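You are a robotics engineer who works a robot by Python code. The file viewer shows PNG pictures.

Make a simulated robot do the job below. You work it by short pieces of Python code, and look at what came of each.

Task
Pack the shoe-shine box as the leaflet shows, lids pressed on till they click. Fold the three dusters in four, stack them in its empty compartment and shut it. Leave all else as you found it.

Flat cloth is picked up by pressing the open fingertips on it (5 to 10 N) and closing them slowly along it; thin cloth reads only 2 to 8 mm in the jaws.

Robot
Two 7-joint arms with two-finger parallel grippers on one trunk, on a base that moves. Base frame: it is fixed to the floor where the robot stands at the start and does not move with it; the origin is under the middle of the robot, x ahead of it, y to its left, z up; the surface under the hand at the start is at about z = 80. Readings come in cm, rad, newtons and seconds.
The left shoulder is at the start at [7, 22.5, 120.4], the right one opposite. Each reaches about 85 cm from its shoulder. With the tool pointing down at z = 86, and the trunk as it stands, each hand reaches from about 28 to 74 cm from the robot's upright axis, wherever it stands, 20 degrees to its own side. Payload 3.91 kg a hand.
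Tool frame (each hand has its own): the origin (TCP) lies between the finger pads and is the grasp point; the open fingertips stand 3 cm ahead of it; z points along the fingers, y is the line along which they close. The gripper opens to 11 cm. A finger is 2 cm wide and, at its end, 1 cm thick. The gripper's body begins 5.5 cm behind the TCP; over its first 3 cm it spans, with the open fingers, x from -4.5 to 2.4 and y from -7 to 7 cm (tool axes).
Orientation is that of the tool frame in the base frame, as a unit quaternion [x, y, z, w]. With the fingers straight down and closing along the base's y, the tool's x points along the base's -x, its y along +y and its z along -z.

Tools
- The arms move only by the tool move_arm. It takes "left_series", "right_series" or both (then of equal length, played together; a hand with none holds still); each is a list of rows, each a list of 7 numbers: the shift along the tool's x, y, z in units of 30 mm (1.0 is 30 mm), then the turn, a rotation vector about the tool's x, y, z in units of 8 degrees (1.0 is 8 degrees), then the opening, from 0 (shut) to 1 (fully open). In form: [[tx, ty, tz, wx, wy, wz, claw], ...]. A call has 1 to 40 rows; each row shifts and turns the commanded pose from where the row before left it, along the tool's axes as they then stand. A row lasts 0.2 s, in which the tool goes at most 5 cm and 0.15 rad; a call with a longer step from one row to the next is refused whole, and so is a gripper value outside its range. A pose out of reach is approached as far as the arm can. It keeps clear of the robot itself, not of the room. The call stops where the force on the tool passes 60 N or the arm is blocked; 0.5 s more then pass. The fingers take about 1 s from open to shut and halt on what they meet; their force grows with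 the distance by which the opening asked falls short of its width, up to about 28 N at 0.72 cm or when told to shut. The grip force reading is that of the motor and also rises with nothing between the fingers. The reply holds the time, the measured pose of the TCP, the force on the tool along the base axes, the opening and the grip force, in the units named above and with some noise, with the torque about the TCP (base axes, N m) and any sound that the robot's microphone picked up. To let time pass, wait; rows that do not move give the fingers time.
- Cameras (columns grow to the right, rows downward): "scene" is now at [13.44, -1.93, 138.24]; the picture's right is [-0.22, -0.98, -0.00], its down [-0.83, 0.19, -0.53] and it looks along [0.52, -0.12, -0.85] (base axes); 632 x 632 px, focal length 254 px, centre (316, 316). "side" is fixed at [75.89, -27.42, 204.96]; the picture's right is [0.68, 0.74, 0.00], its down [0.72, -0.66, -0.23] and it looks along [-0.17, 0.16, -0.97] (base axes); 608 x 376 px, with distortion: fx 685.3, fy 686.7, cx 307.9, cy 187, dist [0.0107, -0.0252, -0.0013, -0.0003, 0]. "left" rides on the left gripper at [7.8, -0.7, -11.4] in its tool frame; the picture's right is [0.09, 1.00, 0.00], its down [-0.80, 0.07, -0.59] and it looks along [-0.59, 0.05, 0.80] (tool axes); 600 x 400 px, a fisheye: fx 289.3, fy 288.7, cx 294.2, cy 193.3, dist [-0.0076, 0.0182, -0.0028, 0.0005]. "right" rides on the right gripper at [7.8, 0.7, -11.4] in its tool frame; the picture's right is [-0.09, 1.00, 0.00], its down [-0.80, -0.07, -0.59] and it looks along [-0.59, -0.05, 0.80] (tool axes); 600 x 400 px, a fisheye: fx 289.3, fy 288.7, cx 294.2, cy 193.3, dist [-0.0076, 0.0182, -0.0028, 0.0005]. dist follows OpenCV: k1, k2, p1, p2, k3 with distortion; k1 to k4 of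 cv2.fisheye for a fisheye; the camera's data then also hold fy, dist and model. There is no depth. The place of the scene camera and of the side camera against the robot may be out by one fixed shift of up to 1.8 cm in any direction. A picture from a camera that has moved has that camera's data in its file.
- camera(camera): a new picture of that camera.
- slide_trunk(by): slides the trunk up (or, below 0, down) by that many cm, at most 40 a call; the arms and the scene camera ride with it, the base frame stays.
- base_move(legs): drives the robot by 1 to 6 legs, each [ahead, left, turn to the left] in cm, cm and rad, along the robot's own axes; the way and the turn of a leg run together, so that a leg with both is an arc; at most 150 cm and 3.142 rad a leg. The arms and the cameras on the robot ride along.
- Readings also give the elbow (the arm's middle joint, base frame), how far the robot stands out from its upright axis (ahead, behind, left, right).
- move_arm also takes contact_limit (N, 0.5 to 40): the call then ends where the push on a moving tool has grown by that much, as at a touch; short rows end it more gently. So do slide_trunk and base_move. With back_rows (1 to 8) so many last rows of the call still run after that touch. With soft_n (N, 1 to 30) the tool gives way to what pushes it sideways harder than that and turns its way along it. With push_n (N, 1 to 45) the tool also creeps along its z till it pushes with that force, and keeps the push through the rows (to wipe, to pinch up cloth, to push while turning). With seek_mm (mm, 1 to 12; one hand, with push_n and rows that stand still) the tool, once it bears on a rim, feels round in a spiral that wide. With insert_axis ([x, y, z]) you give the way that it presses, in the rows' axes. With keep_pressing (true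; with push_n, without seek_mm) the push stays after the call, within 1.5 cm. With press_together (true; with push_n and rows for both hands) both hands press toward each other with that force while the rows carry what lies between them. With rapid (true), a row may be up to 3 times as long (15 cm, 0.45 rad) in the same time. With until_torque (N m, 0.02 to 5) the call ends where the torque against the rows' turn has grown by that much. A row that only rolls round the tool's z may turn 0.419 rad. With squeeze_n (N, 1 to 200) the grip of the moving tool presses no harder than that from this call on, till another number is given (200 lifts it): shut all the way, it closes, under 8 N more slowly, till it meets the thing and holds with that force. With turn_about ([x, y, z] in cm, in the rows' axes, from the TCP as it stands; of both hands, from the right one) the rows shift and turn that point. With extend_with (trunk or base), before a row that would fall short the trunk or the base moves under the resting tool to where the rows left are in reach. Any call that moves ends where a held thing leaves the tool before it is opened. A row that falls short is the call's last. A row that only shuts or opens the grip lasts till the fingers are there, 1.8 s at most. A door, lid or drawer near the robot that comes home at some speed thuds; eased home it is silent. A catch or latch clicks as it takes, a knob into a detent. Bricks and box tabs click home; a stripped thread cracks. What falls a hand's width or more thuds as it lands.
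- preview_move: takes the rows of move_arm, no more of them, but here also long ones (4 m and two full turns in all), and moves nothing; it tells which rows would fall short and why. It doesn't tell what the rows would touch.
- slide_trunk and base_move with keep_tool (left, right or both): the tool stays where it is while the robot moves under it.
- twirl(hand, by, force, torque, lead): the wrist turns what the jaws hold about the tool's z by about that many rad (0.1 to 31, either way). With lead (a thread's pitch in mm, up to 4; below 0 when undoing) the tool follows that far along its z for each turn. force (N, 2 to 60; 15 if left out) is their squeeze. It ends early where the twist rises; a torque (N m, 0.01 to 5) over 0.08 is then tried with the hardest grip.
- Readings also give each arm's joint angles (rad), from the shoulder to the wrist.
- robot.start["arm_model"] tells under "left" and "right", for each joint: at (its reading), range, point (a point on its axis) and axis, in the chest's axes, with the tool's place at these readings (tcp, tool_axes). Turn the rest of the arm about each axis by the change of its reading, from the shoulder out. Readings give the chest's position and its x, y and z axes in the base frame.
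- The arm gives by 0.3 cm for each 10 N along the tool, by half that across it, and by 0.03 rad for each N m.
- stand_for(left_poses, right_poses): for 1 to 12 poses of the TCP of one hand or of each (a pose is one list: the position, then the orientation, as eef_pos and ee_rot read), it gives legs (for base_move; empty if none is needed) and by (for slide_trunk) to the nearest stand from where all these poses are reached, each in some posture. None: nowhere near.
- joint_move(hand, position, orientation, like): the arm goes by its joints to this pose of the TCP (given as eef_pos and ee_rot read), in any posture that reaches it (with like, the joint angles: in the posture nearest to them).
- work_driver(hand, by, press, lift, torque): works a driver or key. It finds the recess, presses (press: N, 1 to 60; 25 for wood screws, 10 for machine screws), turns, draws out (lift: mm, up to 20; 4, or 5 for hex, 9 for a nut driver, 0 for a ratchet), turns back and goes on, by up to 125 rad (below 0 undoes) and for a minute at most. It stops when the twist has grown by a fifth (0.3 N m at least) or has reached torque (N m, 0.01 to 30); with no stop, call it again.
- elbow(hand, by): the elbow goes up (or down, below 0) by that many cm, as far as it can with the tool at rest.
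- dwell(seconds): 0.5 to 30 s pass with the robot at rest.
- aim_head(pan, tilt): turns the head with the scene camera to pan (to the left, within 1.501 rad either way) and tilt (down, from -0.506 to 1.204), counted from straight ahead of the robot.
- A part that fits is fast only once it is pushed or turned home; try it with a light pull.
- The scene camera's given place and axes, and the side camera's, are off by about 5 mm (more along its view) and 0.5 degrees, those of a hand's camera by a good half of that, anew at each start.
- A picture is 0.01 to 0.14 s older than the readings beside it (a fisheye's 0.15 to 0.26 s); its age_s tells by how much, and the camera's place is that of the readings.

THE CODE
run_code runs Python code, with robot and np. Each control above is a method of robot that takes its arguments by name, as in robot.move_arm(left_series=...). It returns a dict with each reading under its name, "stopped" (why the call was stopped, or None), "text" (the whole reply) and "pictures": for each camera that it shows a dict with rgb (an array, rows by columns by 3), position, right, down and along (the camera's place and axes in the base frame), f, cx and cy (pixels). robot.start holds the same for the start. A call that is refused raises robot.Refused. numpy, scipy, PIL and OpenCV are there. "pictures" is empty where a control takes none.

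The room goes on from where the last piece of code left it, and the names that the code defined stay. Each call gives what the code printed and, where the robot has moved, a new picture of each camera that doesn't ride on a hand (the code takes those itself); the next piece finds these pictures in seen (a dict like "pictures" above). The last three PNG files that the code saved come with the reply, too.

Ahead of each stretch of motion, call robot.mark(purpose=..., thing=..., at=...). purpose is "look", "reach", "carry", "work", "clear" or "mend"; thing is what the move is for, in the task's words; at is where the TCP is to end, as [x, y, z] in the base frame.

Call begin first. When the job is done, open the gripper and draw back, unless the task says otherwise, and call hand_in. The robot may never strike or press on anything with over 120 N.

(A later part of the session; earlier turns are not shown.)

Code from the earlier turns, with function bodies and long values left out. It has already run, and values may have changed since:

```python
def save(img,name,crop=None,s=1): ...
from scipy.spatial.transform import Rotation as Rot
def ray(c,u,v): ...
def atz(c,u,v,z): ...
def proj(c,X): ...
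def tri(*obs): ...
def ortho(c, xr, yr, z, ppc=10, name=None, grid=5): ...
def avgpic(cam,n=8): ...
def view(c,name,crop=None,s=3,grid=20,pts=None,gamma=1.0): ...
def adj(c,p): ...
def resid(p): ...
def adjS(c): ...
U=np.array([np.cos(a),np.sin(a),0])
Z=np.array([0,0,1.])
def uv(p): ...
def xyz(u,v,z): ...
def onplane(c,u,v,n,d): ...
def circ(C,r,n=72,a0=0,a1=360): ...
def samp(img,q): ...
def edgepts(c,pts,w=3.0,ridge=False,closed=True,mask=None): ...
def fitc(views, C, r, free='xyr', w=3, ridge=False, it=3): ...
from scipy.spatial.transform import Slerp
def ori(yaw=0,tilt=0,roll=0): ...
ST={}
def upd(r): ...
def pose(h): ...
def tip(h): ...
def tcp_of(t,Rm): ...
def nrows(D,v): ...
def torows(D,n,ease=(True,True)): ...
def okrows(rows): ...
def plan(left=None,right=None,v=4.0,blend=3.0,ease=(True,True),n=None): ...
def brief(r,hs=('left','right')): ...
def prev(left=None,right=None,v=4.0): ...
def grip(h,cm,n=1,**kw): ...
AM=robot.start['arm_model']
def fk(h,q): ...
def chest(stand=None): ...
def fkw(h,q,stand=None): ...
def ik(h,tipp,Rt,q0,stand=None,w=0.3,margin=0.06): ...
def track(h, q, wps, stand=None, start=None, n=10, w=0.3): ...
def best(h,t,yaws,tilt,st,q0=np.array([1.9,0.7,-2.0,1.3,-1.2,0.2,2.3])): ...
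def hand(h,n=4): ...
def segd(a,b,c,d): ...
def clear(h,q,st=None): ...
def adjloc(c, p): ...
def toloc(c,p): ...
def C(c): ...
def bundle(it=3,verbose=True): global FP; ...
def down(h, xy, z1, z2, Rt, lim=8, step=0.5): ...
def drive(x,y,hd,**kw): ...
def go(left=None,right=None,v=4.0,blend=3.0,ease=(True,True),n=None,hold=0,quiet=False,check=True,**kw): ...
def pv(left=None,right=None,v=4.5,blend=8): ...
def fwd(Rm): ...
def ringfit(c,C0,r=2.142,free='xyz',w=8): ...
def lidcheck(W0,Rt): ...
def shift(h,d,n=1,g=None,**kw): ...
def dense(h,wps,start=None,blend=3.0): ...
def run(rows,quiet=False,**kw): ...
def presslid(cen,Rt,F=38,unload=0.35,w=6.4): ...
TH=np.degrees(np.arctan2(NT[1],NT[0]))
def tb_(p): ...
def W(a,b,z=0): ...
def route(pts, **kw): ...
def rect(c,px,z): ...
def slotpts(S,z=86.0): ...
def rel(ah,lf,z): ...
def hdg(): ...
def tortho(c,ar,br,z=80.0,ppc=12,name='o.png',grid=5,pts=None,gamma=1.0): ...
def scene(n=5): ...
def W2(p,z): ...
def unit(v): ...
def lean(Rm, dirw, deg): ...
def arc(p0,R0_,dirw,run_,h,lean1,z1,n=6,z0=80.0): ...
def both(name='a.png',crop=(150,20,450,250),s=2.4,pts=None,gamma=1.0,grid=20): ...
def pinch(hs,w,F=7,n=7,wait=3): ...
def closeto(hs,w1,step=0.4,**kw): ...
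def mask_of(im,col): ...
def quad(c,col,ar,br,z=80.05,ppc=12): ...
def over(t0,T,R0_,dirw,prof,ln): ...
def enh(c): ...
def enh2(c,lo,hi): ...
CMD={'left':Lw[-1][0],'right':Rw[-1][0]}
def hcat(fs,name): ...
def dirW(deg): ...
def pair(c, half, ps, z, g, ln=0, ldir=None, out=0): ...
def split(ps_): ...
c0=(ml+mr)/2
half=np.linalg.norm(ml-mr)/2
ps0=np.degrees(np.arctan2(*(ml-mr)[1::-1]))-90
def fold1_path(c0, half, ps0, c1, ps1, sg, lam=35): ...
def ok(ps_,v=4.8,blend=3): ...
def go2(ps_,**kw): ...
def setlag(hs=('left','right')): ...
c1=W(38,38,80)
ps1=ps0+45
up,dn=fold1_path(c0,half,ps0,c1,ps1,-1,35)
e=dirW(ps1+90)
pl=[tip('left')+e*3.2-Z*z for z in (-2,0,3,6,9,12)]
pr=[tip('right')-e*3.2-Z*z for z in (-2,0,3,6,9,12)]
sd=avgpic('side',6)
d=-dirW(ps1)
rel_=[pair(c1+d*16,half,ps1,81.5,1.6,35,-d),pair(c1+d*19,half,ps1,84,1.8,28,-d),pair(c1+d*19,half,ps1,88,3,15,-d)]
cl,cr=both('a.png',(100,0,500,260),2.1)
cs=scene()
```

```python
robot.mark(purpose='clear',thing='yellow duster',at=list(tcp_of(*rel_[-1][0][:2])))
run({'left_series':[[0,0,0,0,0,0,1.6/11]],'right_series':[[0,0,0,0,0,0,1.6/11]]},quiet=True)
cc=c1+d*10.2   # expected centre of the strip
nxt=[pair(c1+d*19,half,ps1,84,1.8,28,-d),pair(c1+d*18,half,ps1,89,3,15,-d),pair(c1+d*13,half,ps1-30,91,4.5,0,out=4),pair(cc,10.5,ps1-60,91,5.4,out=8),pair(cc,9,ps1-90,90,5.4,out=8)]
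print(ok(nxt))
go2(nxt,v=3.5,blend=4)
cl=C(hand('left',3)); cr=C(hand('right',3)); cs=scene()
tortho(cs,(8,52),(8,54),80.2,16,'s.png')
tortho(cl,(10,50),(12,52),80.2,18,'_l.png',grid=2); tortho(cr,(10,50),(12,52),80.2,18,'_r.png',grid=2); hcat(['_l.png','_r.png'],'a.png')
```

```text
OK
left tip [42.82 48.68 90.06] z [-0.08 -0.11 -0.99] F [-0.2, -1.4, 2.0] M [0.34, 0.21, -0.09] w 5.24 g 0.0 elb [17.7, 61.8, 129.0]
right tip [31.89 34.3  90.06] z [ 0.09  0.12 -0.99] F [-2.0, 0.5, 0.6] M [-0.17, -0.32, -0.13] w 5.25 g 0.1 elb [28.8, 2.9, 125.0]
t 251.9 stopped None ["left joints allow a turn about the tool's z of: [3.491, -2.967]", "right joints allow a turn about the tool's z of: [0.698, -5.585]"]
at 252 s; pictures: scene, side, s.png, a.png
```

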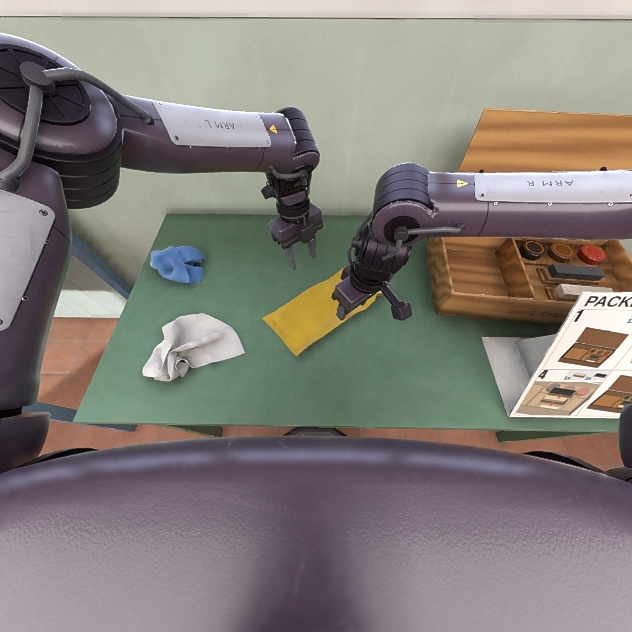

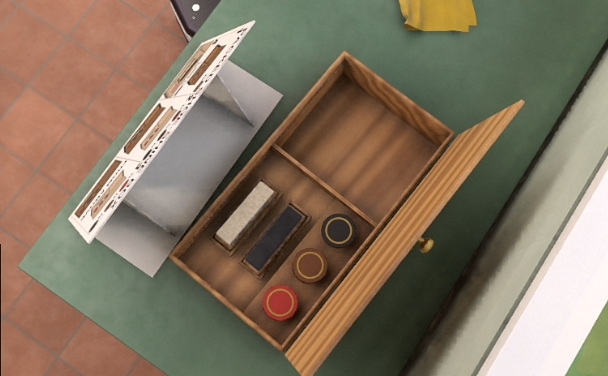

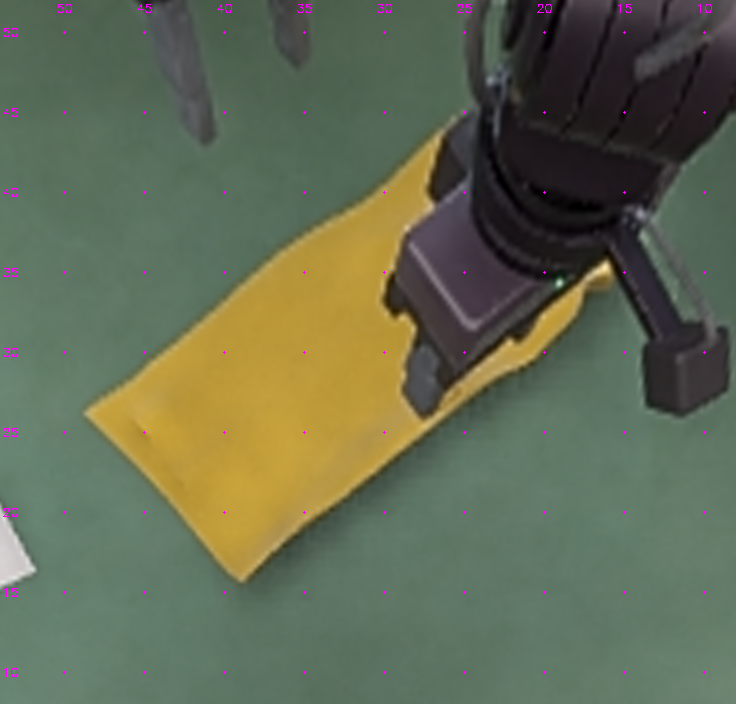

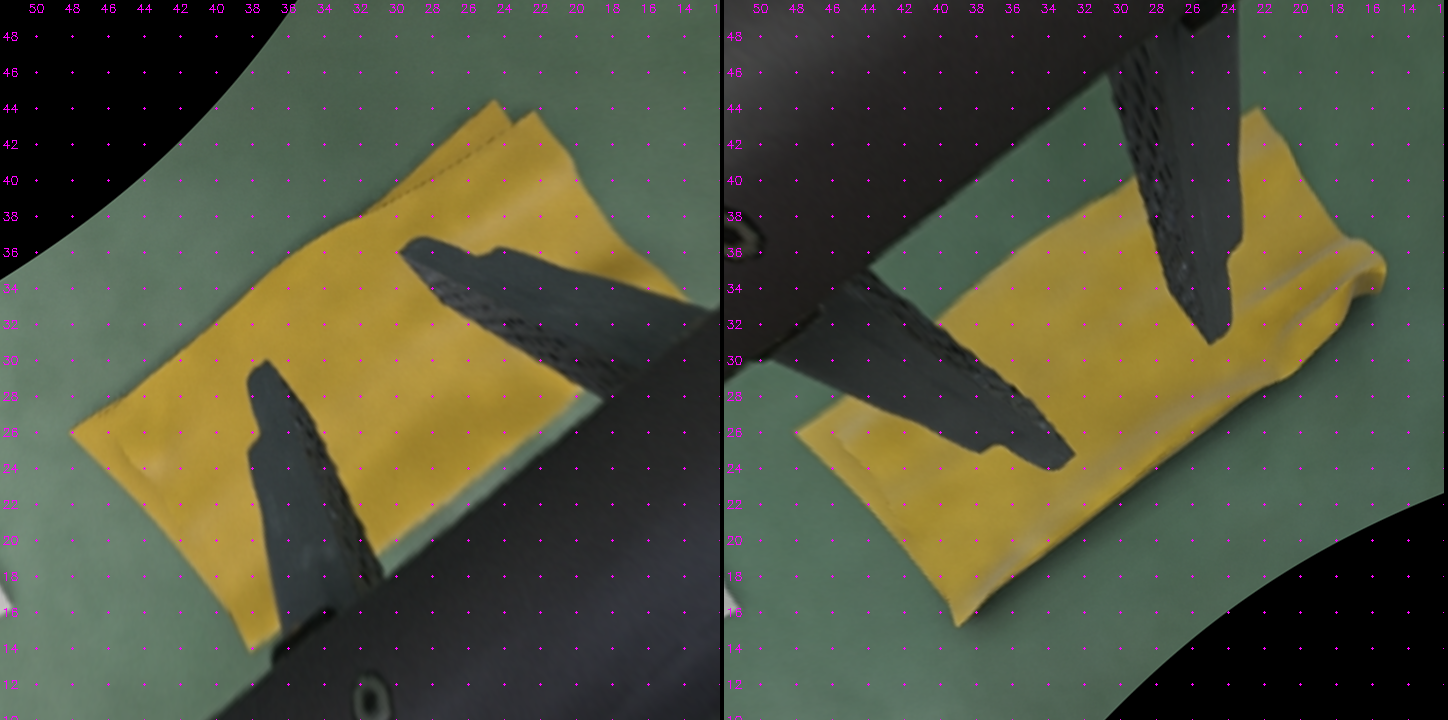

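```python
c2=W(29.8,31.3,80); ps2=-38.5; h2=5.0
robot.mark(purpose='reach',thing='yellow duster (middle of the strip)',at=list(tcp_of(*pair(c2,h2,ps2,80.1,5.4,out=4)[0][:2])))
go2([pair(c2,h2+0.5,ps2,83,5.4,out=4),pair(c2,h2,ps2,80.1,5.4,out=4)],v=2.4,blend=2)
def close2(hs=('left','right'),step=0.5,last=1.4):
    closeto(list(hs),last,step,quiet=True)
    return run({h+'_series':[[0,0,0,0,0,0,0]] for h in hs})
close2()
cl,cr=both('a.png',(170,40,430,250),3.2)
cs=scene(); tortho(cs,(8,52),(8,54),80.2,16,'s.png')
```

```text
left tip [40.23 44.99 80.34] z [-0.04 -0.06 -1.  ] F [1.2, -1.7, 7.0] M [0.6, 0.23, -0.11] w 5.24 g 0.1 elb [18.8, 60.5, 123.2]
right tip [33.98 37.19 80.32] z [ 0.05  0.05 -1.  ] F [-0.1, 1.2, 6.0] M [-0.14, -0.28, -0.05] w 5.25 g 0.3 elb [30.1, 8.9, 119.8]
t 253.6 stopped None ["left joints allow a turn about the tool's z of: [2.793, -2.618]", "right joints allow a turn about the tool's z of: [0.873, -2.793]"]
left tip [40.2  44.96 80.34] z [-0.04 -0.06 -1.  ] F [-2.3, -1.8, 4.0] M [0.27, -0.05, -0.07] w 1.14 g 28.3 elb [18.9, 60.4, 123.1]
right tip [34.09 37.33 80.3 ] z [ 0.05  0.05 -1.  ] F [0.1, 2.9, 7.3] M [-0.11, -0.25, -0.2] w 0.37 g 12.8 elb [30.1, 9.0, 119.8]
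t 258.3 stopped None ["left joints allow a turn about the tool's z of: [2.793, -2.618]", "right joints allow a turn about the tool's z of: [0.873, -2.793]"]
at 258 s; pictures: scene, side, a.png, s.png
```

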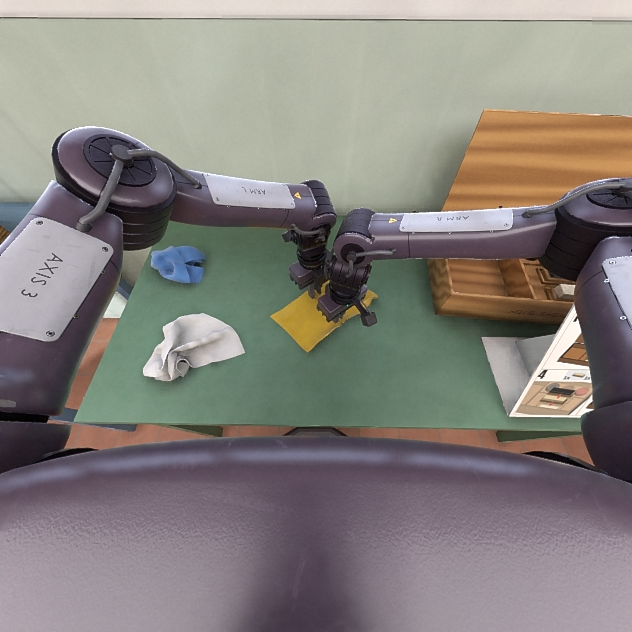

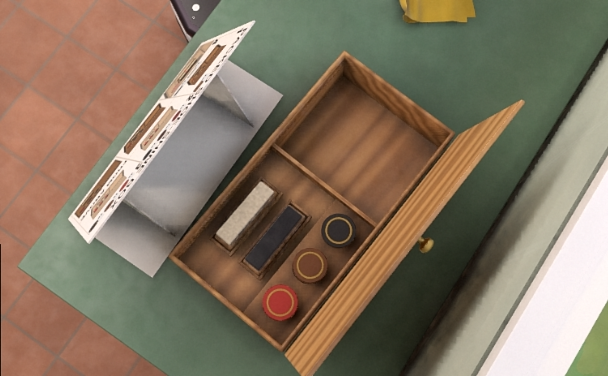

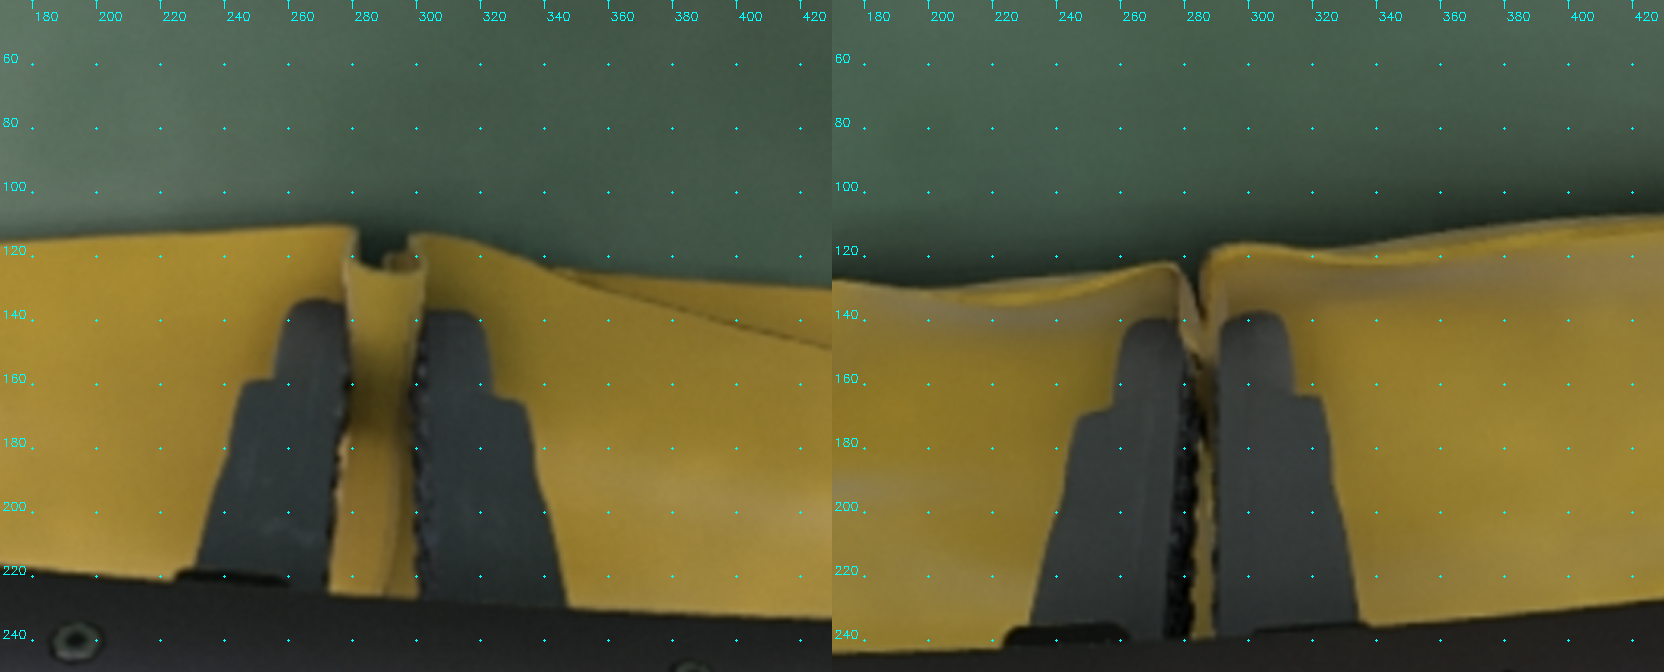

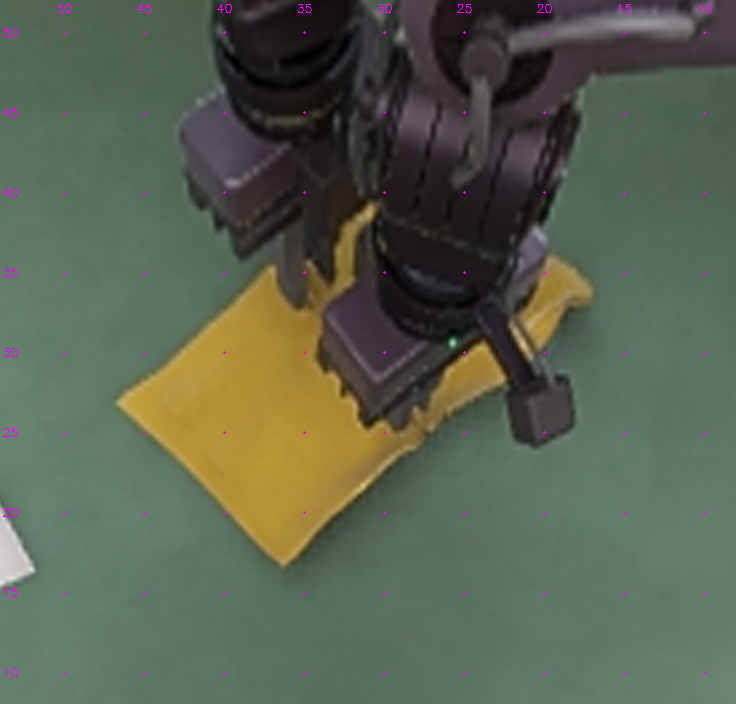

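```python
VC=-5.4
def boxpair(u,z,ln,g=0,hf=5.0,v=VC,out=4): return pair(xyz(u,v,80),hf,8.4,z,g,ln,U,out)
def put_path(zf,u0=64,**k):
    return [boxpair(u0,105,25,**k),boxpair(u0-0.5,zf+12.8,22,**k),boxpair(u0-3.5,zf+10.4,22,**k),boxpair(u0-8.5,zf+6.2,20,**k),boxpair(u0-12.9,zf+2.6,12,**k)]
rg={h:np.array(AM[h]['range']) for h in AM}
def evalstand(st,path,q0s=None):
    res=[]
    for i,h in enumerate(('left','right')):
        q=np.array(ST[h+'_joint angles']) if q0s is None else q0s[i]; E=[];M=[];el=[]
        for p in path:
            for it in range(2): q,e=ik(h,p[i][0],p[i][1],q,st,w=0.1,margin=0.10)
            E.append(e); M.append(np.min(np.minimum(q-rg[h][:,0],rg[h][:,1]-q)[[0,1,2,4,5,6]])); el.append(fkw(h,q,st)[2][3])
        res.append((round(max(E),2),round(min(M),2),round(min(e[2] for e in el),0)))
    return res
P=put_path(80.6)
for a_ in (-16,-19):
  for b_ in (-8,0,8):
    for hd in (8.4,-5):
      for z_ in (121.8,127):
        x,y,_=W(a_,b_); print(a_,b_,hd,z_,evalstand((x,y,hd,z_),P))
print(ST['chest position'],ST['stands out'])
```

```text
-16 -8 8.4 121.8 [(0.0, np.float64(0.31), np.float64(124.0)), (0.0, np.float64(0.32), np.float64(125.0))]
-16 -8 8.4 127 [(0.0, np.float64(0.38), np.float64(127.0)), (0.0, np.float64(0.4), np.float64(127.0))]
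-16 -8 -5 121.8 [(0.0, np.float64(0.25), np.float64(125.0)), (0.0, np.float64(0.19), np.float64(126.0))]
-16 -8 -5 127 [(0.0, np.float64(0.34), np.float64(128.0)), (0.0, np.float64(0.17), np.float64(127.0))]
-16 0 8.4 121.8 [(0.0, np.float64(0.28), np.float64(123.0)), (0.0, np.float64(0.33), np.float64(125.0))]
-16 0 8.4 127 [(0.0, np.float64(0.35), np.float64(125.0)), (0.0, np.float64(0.41), np.float64(127.0))]
-16 0 -5 121.8 [(0.0, np.float64(0.25), np.float64(125.0)), (0.0, np.float64(0.4), np.float64(126.0))]
-16 0 -5 127 [(0.0, np.float64(0.32), np.float64(127.0)), (0.0, np.float64(0.35), np.float64(128.0))]
-16 8 8.4 121.8 [(0.0, np.float64(0.23), np.float64(122.0)), (0.0, np.float64(0.35), np.float64(125.0))]
-16 8 8.4 127 [(0.0, np.float64(0.21), np.float64(124.0)), (0.0, np.float64(0.37), np.float64(128.0))]
-16 8 -5 121.8 [(0.0, np.float64(0.23), np.float64(124.0)), (0.0, np.float64(0.35), np.float64(127.0))]
-16 8 -5 127 [(0.0, np.float64(0.3), np.float64(126.0)), (0.0, np.float64(0.31), np.float64(129.0))]
-19 -8 8.4 121.8 [(0.0, np.float64(0.33), np.float64(124.0)), (0.0, np.float64(0.38), np.float64(125.0))]
-19 -8 8.4 127 [(0.0, np.float64(0.4), np.float64(126.0)), (0.0, np.float64(0.4), np.float64(127.0))]
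-19 -8 -5 121.8 [(0.0, np.float64(0.28), np.float64(125.0)), (0.0, np.float64(0.1), np.float64(124.0))]
-19 -8 -5 127 [(0.0, np.float64(0.37), np.float64(128.0)), (0.0, np.float64(0.1), np.float64(121.0))]
-19 0 8.4 121.8 [(0.0, np.float64(0.3), np.float64(123.0)), (0.0, np.float64(0.39), np.float64(125.0))]
-19 0 8.4 127 [(0.0, np.float64(0.37), np.float64(125.0)), (0.0, np.float64(0.37), np.float64(128.0))]
-19 0 -5 121.8 [(0.0, np.float64(0.27), np.float64(124.0)), (0.0, np.float64(0.28), np.float64(127.0))]
-19 0 -5 127 [(0.0, np.float64(0.34), np.float64(127.0)), (0.0, np.float64(0.26), np.float64(128.0))]
-19 8 8.4 121.8 [(0.0, np.float64(0.14), np.float64(122.0)), (0.0, np.float64(0.38), np.float64(126.0))]
-19 8 8.4 127 [(0.0, np.float64(0.11), np.float64(124.0)), (0.0, np.float64(0.33), np.float64(128.0))]
-19 8 -5 121.8 [(0.0, np.float64(0.25), np.float64(123.0)), (0.0, np.float64(0.27), np.float64(127.0))]
-19 8 -5 127 [(0.0, np.float64(0.32), np.float64(125.0)), (0.0, np.float64(0.24), np.float64(129.0))]
[-11.58, 31.74, 121.87] [63.0, 26.0, 29.0, 39.0]
at 258 s; pictures: none, as the robot has not moved
```

```python
BST=(-18.5,5.0,3.0)
def from_stand(pp,st):
    # poses that, held while the base drives to st=(a,b,heading), end at pp
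    x0,y0,h0=ST['robot x, y, heading']; x,y,_=W(st[0],st[1]); Rm=Rot.from_euler('z',h0-np.radians(st[2])).as_matrix()
    return [(np.array([x0,y0,0])+Rm@(t-np.array([x,y,0])),Rm@R_,g) for t,R_,g in pp]
def mid(pa,pb,s):
    o=[]
    for (t1,R1,g1),(t2,R2,g2) in zip(pa,pb): o.append((t1+(t2-t1)*s,Slerp([0,1],Rot.from_matrix([R1,R2]))(s).as_matrix(),g1+(g2-g1)*s))
    return o
def carry_path(c2,h2,ps2,st,out=4):
    fin=from_stand(boxpair(60,105,22,hf=h2,out=out),st)
    cf=(fin[0][0]+fin[1][0])/2; pf=np.degrees(np.arctan2(*(fin[0][0]-fin[1][0])[1::-1]))-90
    P_=[pair(c2,h2,ps2,87,0,out=out),pair(c2,h2,ps2,95,0,out=out)]
    for s in (0.25,0.5,0.75,1): P_.append(pair(c2+(cf-c2)*s,h2,ps2+(pf-ps2)*s,97+8*s,0,22*s,None,out))
    return P_
P_=carry_path(c2,h2,ps2,BST)
for h,p in zip(('left','right'),pair(c2,h2,ps2,80.1,0,out=4)): CMD[h]=p[0]
setlag()
print(ok(P_,v=2.6))
robot.mark(purpose='carry',thing='yellow duster (second fold, to the compartment)',at=list(tcp_of(*boxpair(51,83.2,12)[0][:2])))
go2(P_,v=2.6,blend=4)
cl,cr=both('a.png',(150,0,450,260),2.8)
cs=scene(); view(cs,'s.png',(240,170,420,330),5,0)
```

```text
OK
left tip [ 48.98  47.81 105.02] z [ 0.38  0.05 -0.92] F [-0.8, -2.6, 0.0] M [0.27, -0.2, 0.04] w 1.09 g 27.8 elb [15.1, 64.6, 134.0]
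right tip [ 52.47  38.44 104.89] z [ 0.33  0.19 -0.93] F [-2.3, 3.2, -1.3] M [-0.08, -0.42, -0.16] w 0.34 g 27.8 elb [26.7, 8.6, 135.8]
t 263.1 stopped None ["left joints allow a turn about the tool's z of: [2.793, -1.92]", "right joints allow a turn about the tool's z of: [2.269, -2.793]"]
at 263 s; pictures: scene, side, a.png, s.png
```

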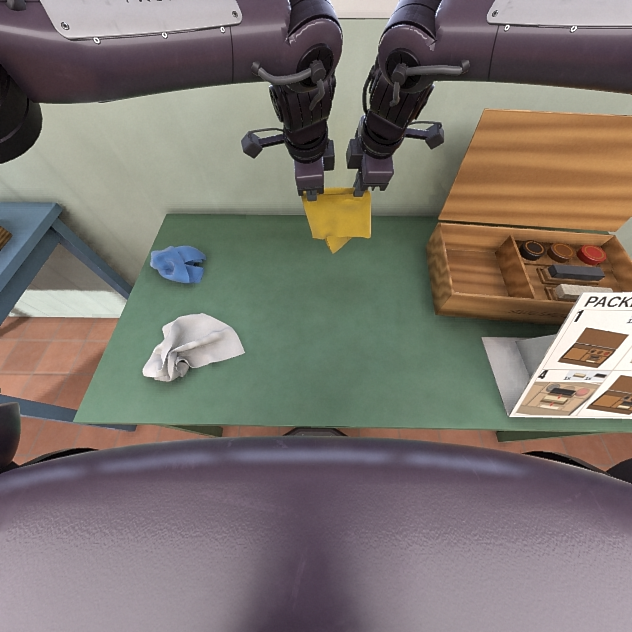

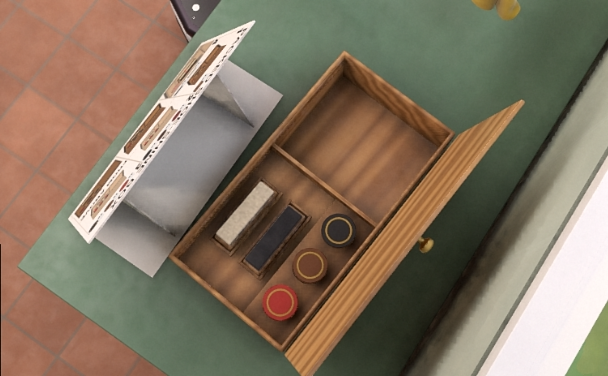

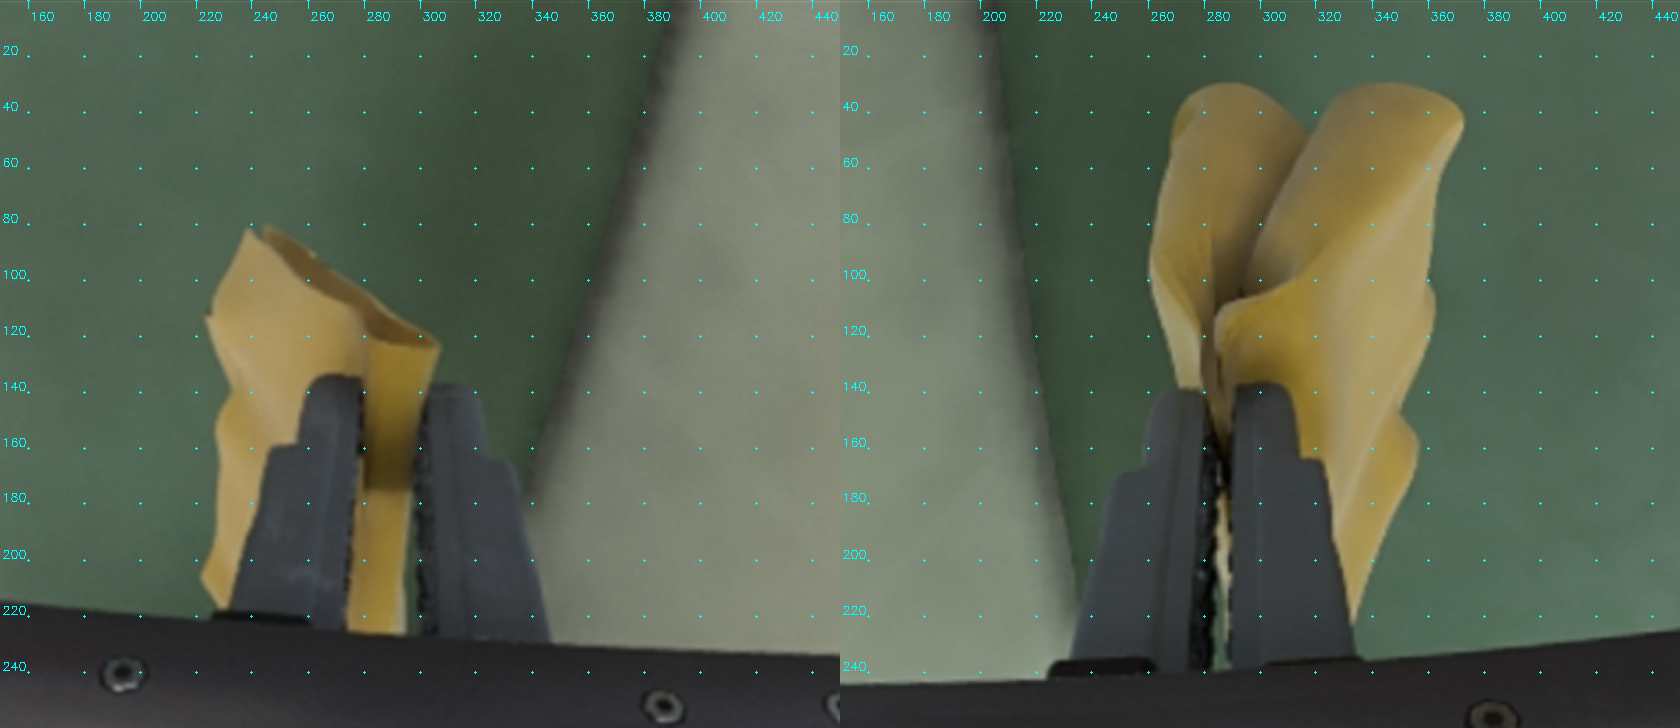

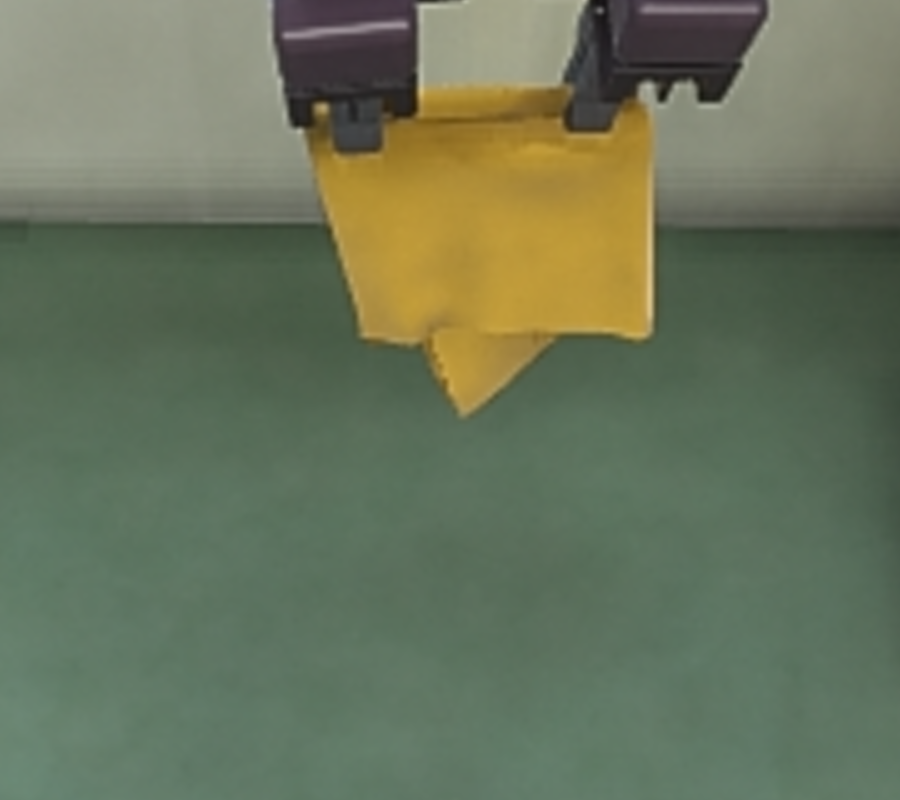

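```python
import time
NW=dirW(TH)
Lp=[(W(46,36,110),lean(ori(-50,0),NW,32),0),(W(45,33,115),lean(ori(-12,0),NW,38),0)]
Rp=[(W(44,17,106),lean(ori(104,0),NW,20),3.0),(W(38,11,102),lean(ori(100,0),NW,12),5.4)]
pv(Lp,Rp,v=3,blend=3)
robot.mark(purpose='mend',thing='yellow duster (inner layer slipped; let it hang open)',at=list(tcp_of(*Lp[-1][:2])))
grip('right',3.0,quiet=True)
go(left=Lp,right=Rp,v=2.5,blend=4,hold=3)
cl,cr=both('a.png',(100,0,500,300),2.1)
cs=scene(); view(cs,'s.png',(220,120,420,340),4,20)
```

```text
14 every row is in reach
left tip [ 51.54  46.2  114.94] z [ 0.6   0.14 -0.79] F [-0.5, -0.6, 0.1] M [0.21, 0.04, -0.07] w 0.95 g 24.0 elb [13.9, 63.0, 137.3]
right tip [ 49.9   23.17 102.09] z [ 0.21  0.05 -0.98] F [0.0, 2.2, 0.9] M [-0.24, -0.05, -0.05] w 5.41 g 0.1 elb [24.5, -0.1, 135.2]
t 267.9 stopped None ["left joints allow a turn about the tool's z of: [5.76, -0.698]", "right joints allow a turn about the tool's z of: [2.094, -4.014]"]
at 269 s; pictures: scene, side, a.png, s.png
```

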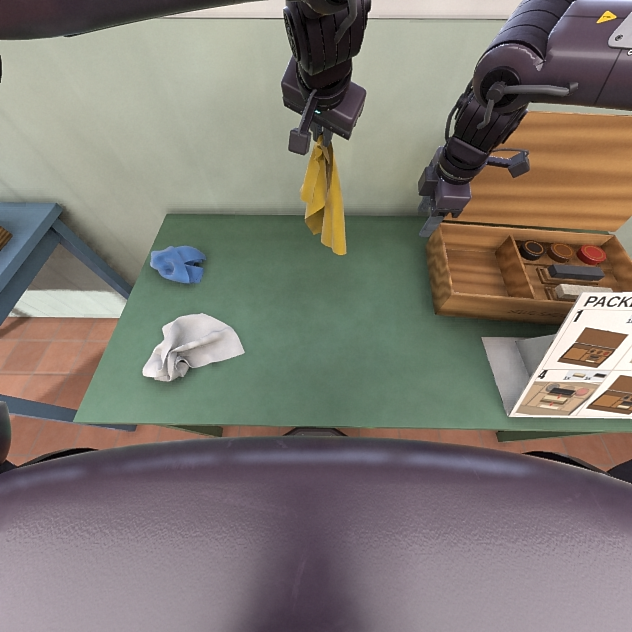

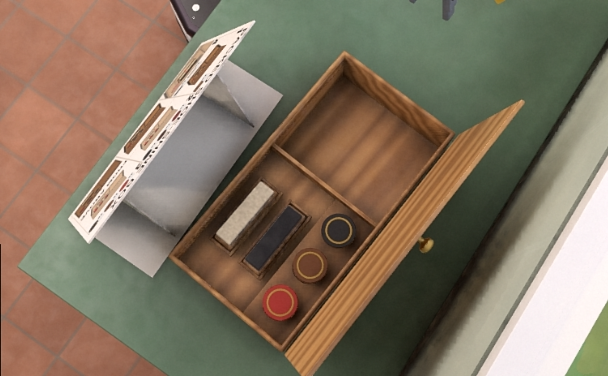

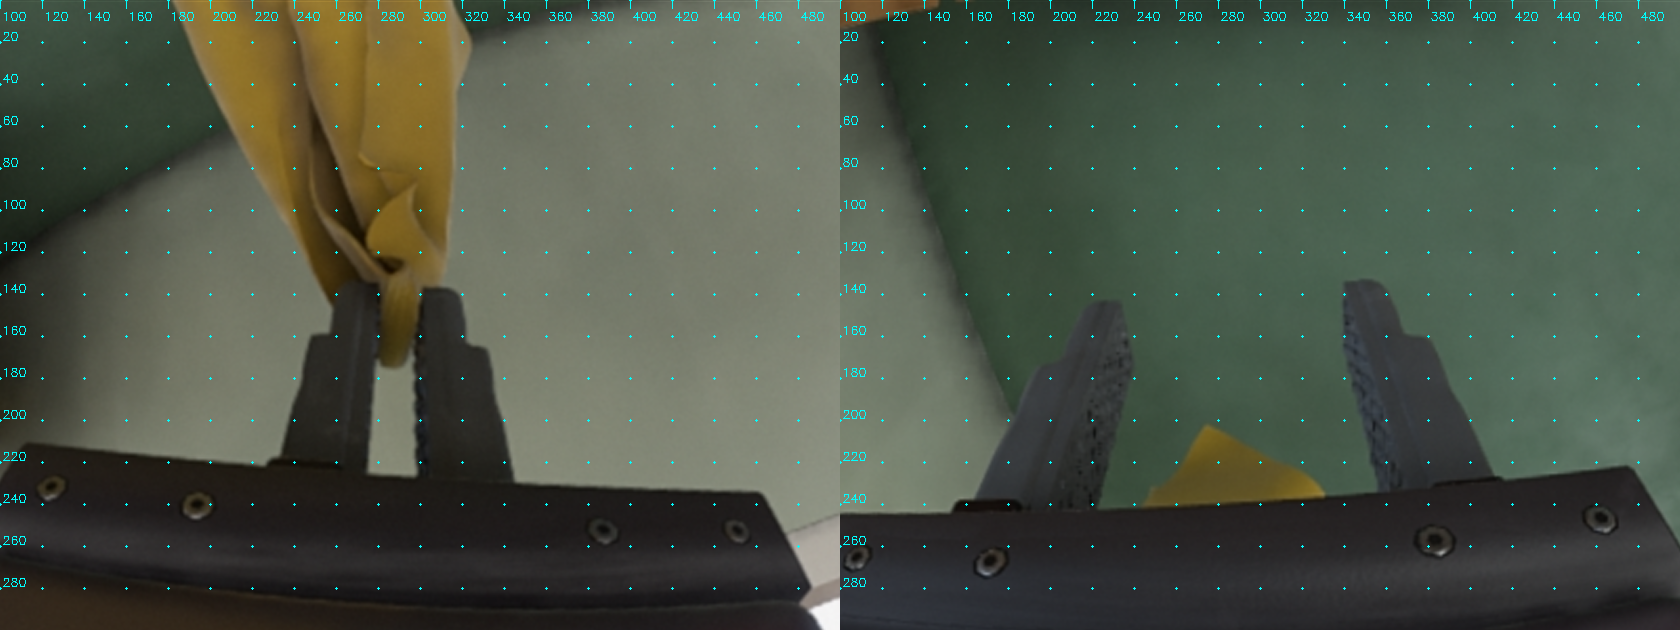

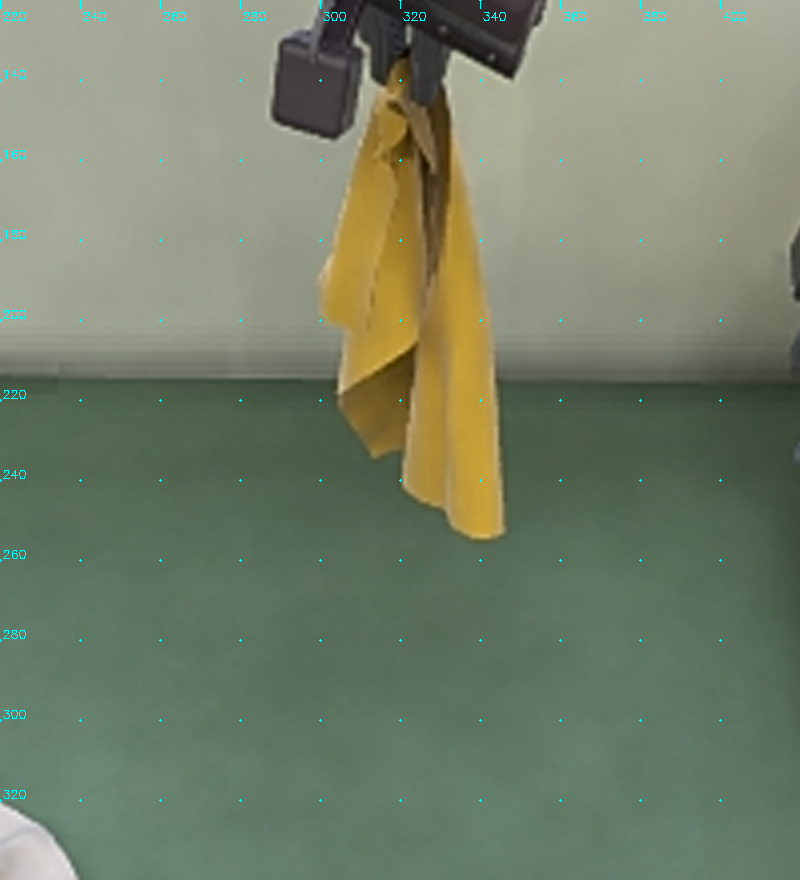

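```python
Lp=[(W(a_,33+(45-a_)*0.15,z_),lean(ori(y_,0),NW,l_),0) for a_,z_,y_,l_ in ((40,112,-14,32),(33,105,-18,22),(25,97,-24,10),(18,89,-30,0))]
pv(Lp,None,v=2.5,blend=5)
go(left=Lp,v=2.2,blend=5)
cl=C(hand('left',3)); cr=C(hand('right',3)); cs=scene()
tortho(cs,(8,52),(12,56),80.2,18,'s.png')
tortho(cl,(10,50),(16,52),80.2,18,'_l.png',grid=2); tortho(cr,(10,50),(16,52),80.2,18,'_r.png',grid=2); hcat(['_l.png','_r.png'],'a.png')
```

```text
18 every row is in reach
left tip [24.19 43.82 89.15] z [-0.01  0.   -1.  ] F [-0.1, -2.0, 1.8] M [0.33, 0.16, -0.02] w 0.32 g 7.1 elb [14.9, 68.4, 130.5]
t 273.4 stopped None ["left joints allow a turn about the tool's z of: [5.76, -0.524]"]
at 273 s; pictures: scene, side, s.png, a.png
```

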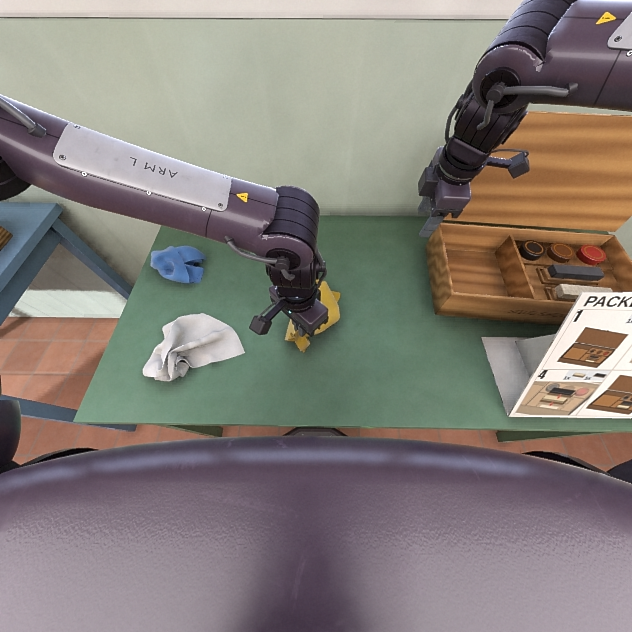

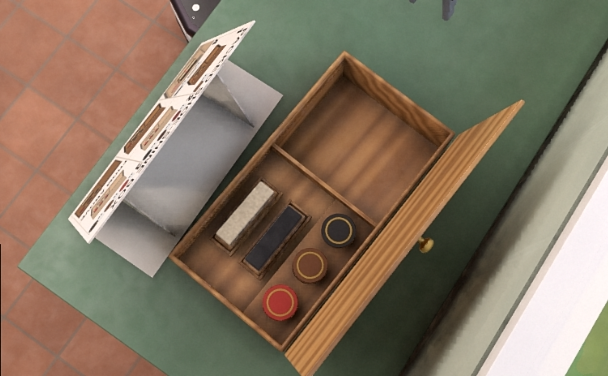

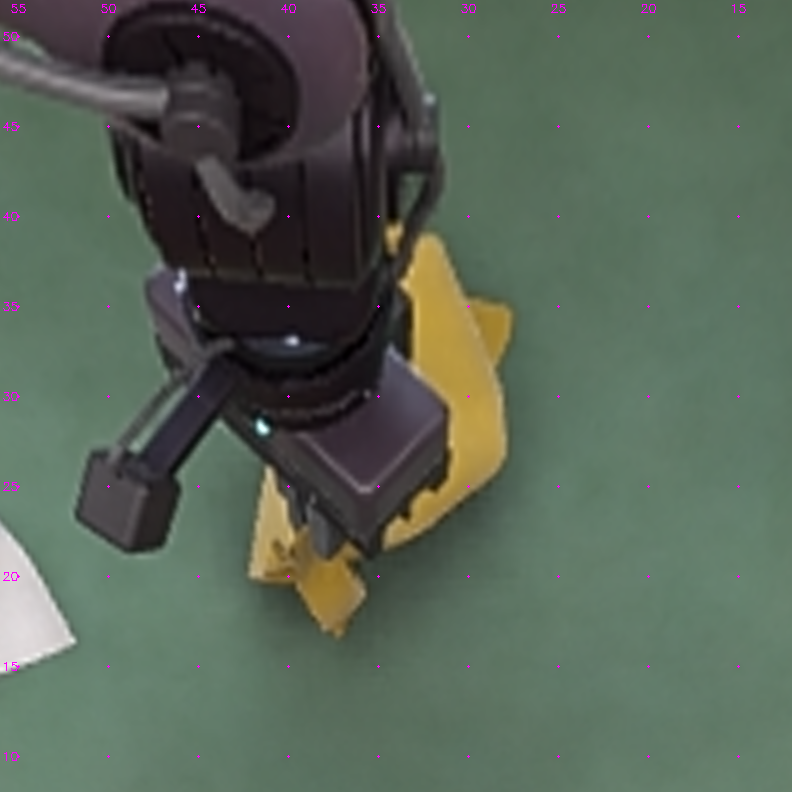

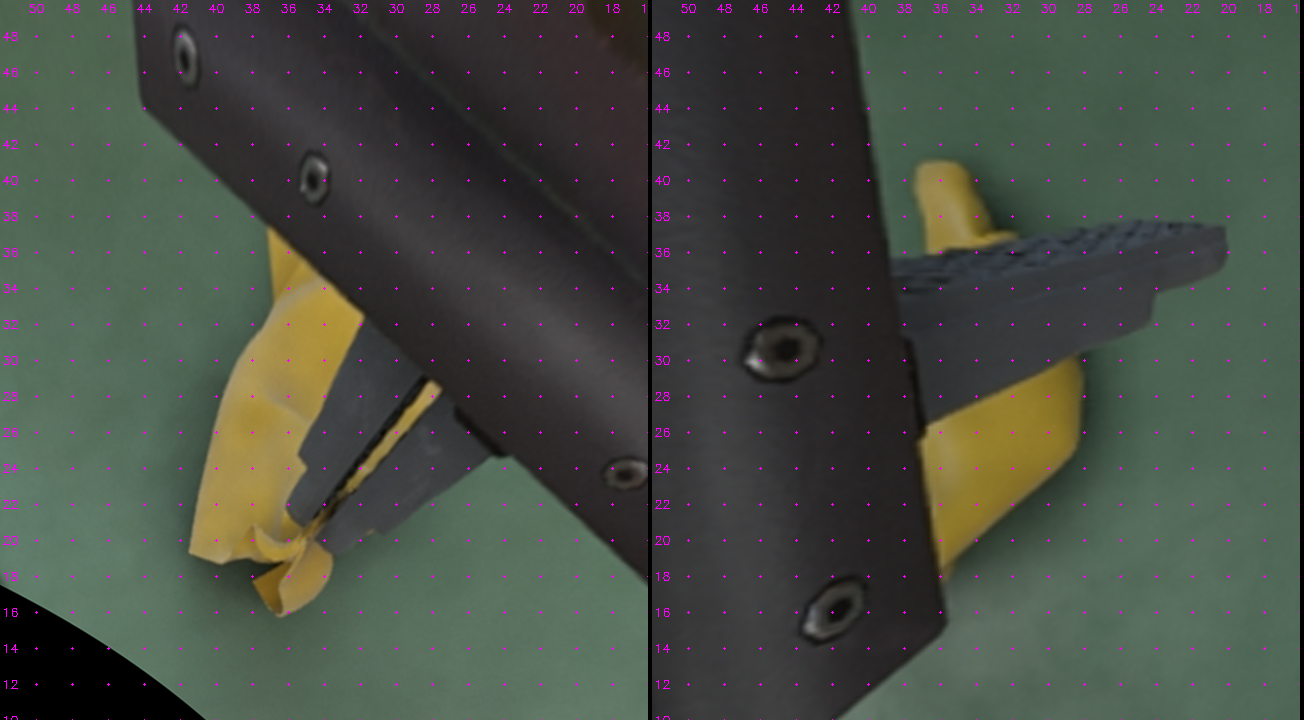

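```python
go(left=[(W(13,38,83),ori(-40,0),0)],v=2.2,quiet=True)
robot.mark(purpose='clear',thing='yellow duster',at=list(W(34,50,99)))
grip('left',4.0,quiet=True)
go(left=[(W(13,39,89),ori(-42,0),5.4),(W(24,48,95),ori(-62,0),5.4),(W(34,50,96),ori(-76,0),5.4)],v=3.5,blend=5)
cl=C(hand('left',4)); cr=C(hand('right',4)); cs=scene(8)
tortho(cs,(5,48),(20,52),80.5,22,'s.png')
view(enh2(cl,10,220),'a.png',(130,60,430,250),5,20)
```

```text
left tip [36.77 60.4  96.14] z [ 0. -0. -1.] F [-0.5, -0.7, -0.4] M [0.19, 0.09, -0.14] w 5.42 g 0.0 elb [10.7, 72.4, 134.1]
t 278.9 stopped None ["left joints allow a turn about the tool's z of: [4.189, -2.094]"]
at 279 s; pictures: scene, side, s.png, a.png
```

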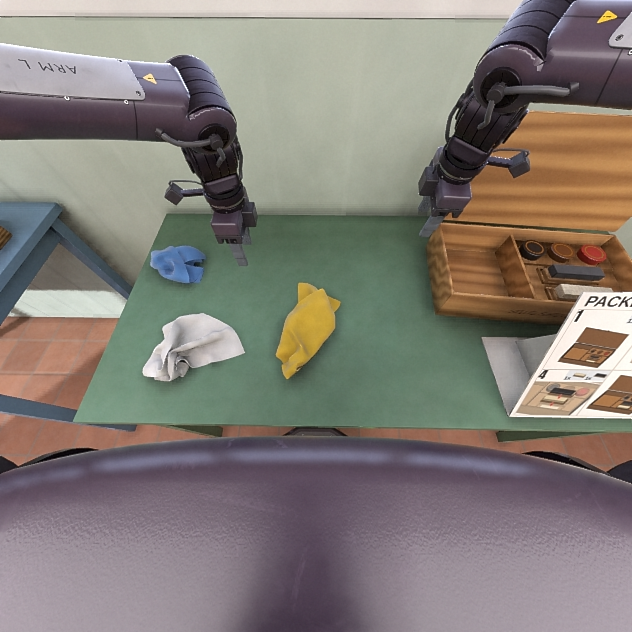

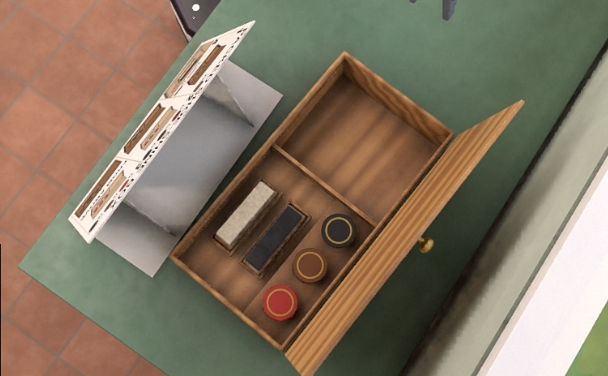

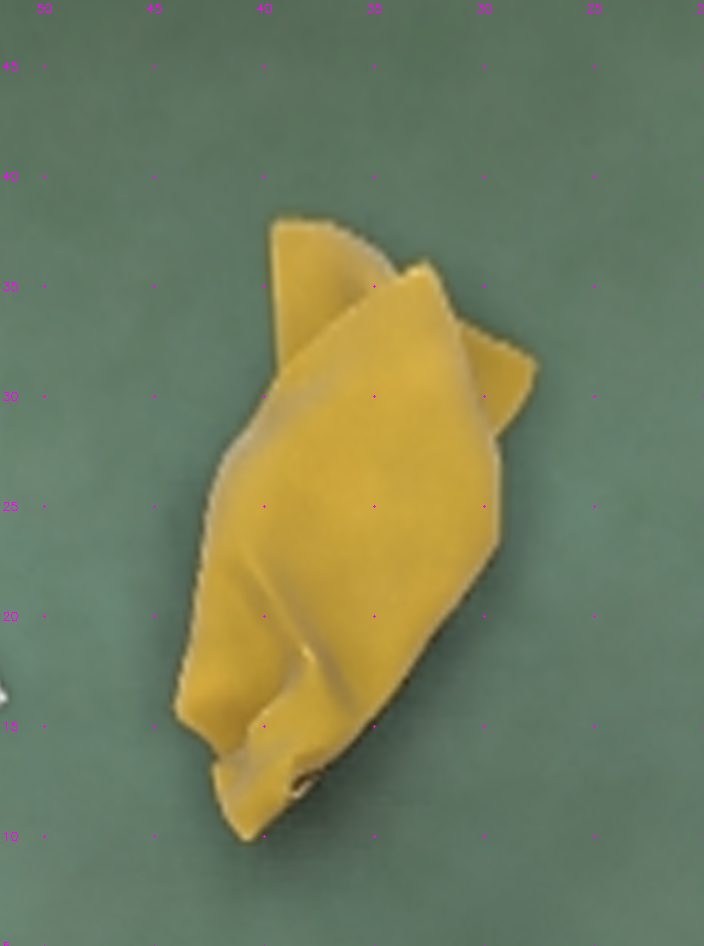

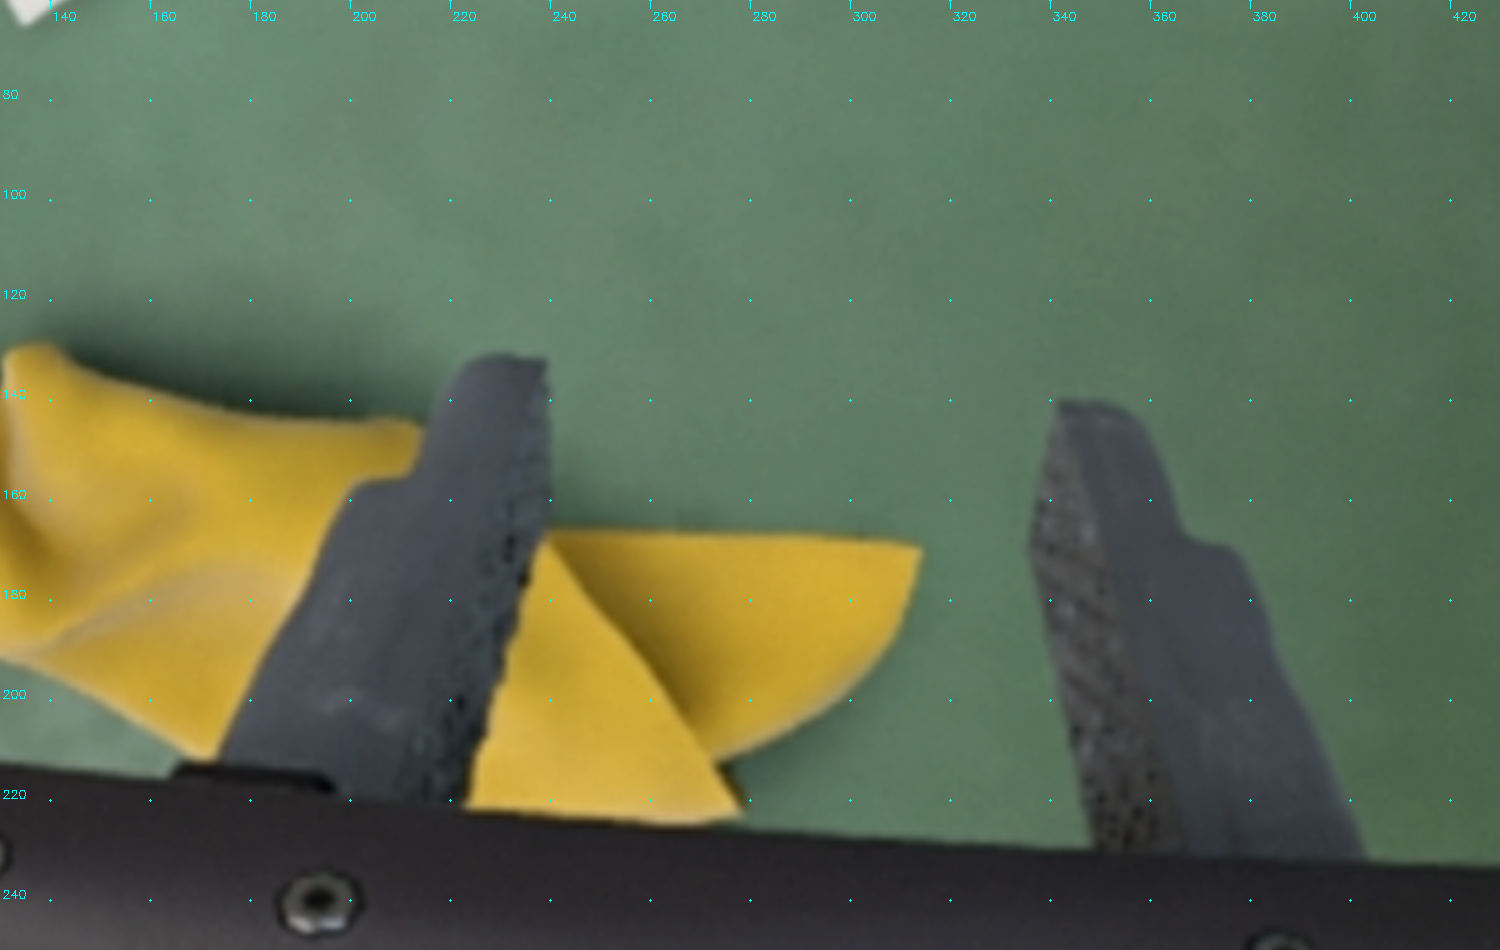

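```python
tortho(enh2(cl,10,220),(24,44),(26,46),80.15,36,'_l.png',grid=2); tortho(cs,(24,44),(26,46),80.15,36,'_s.png',grid=2); hcat(['_l.png','_s.png'],'a.png')
view(enh2(cr,10,220),'r.png',(200,150,400,260),5,20)
```

```text
at 279 s; pictures: a.png, r.png
```

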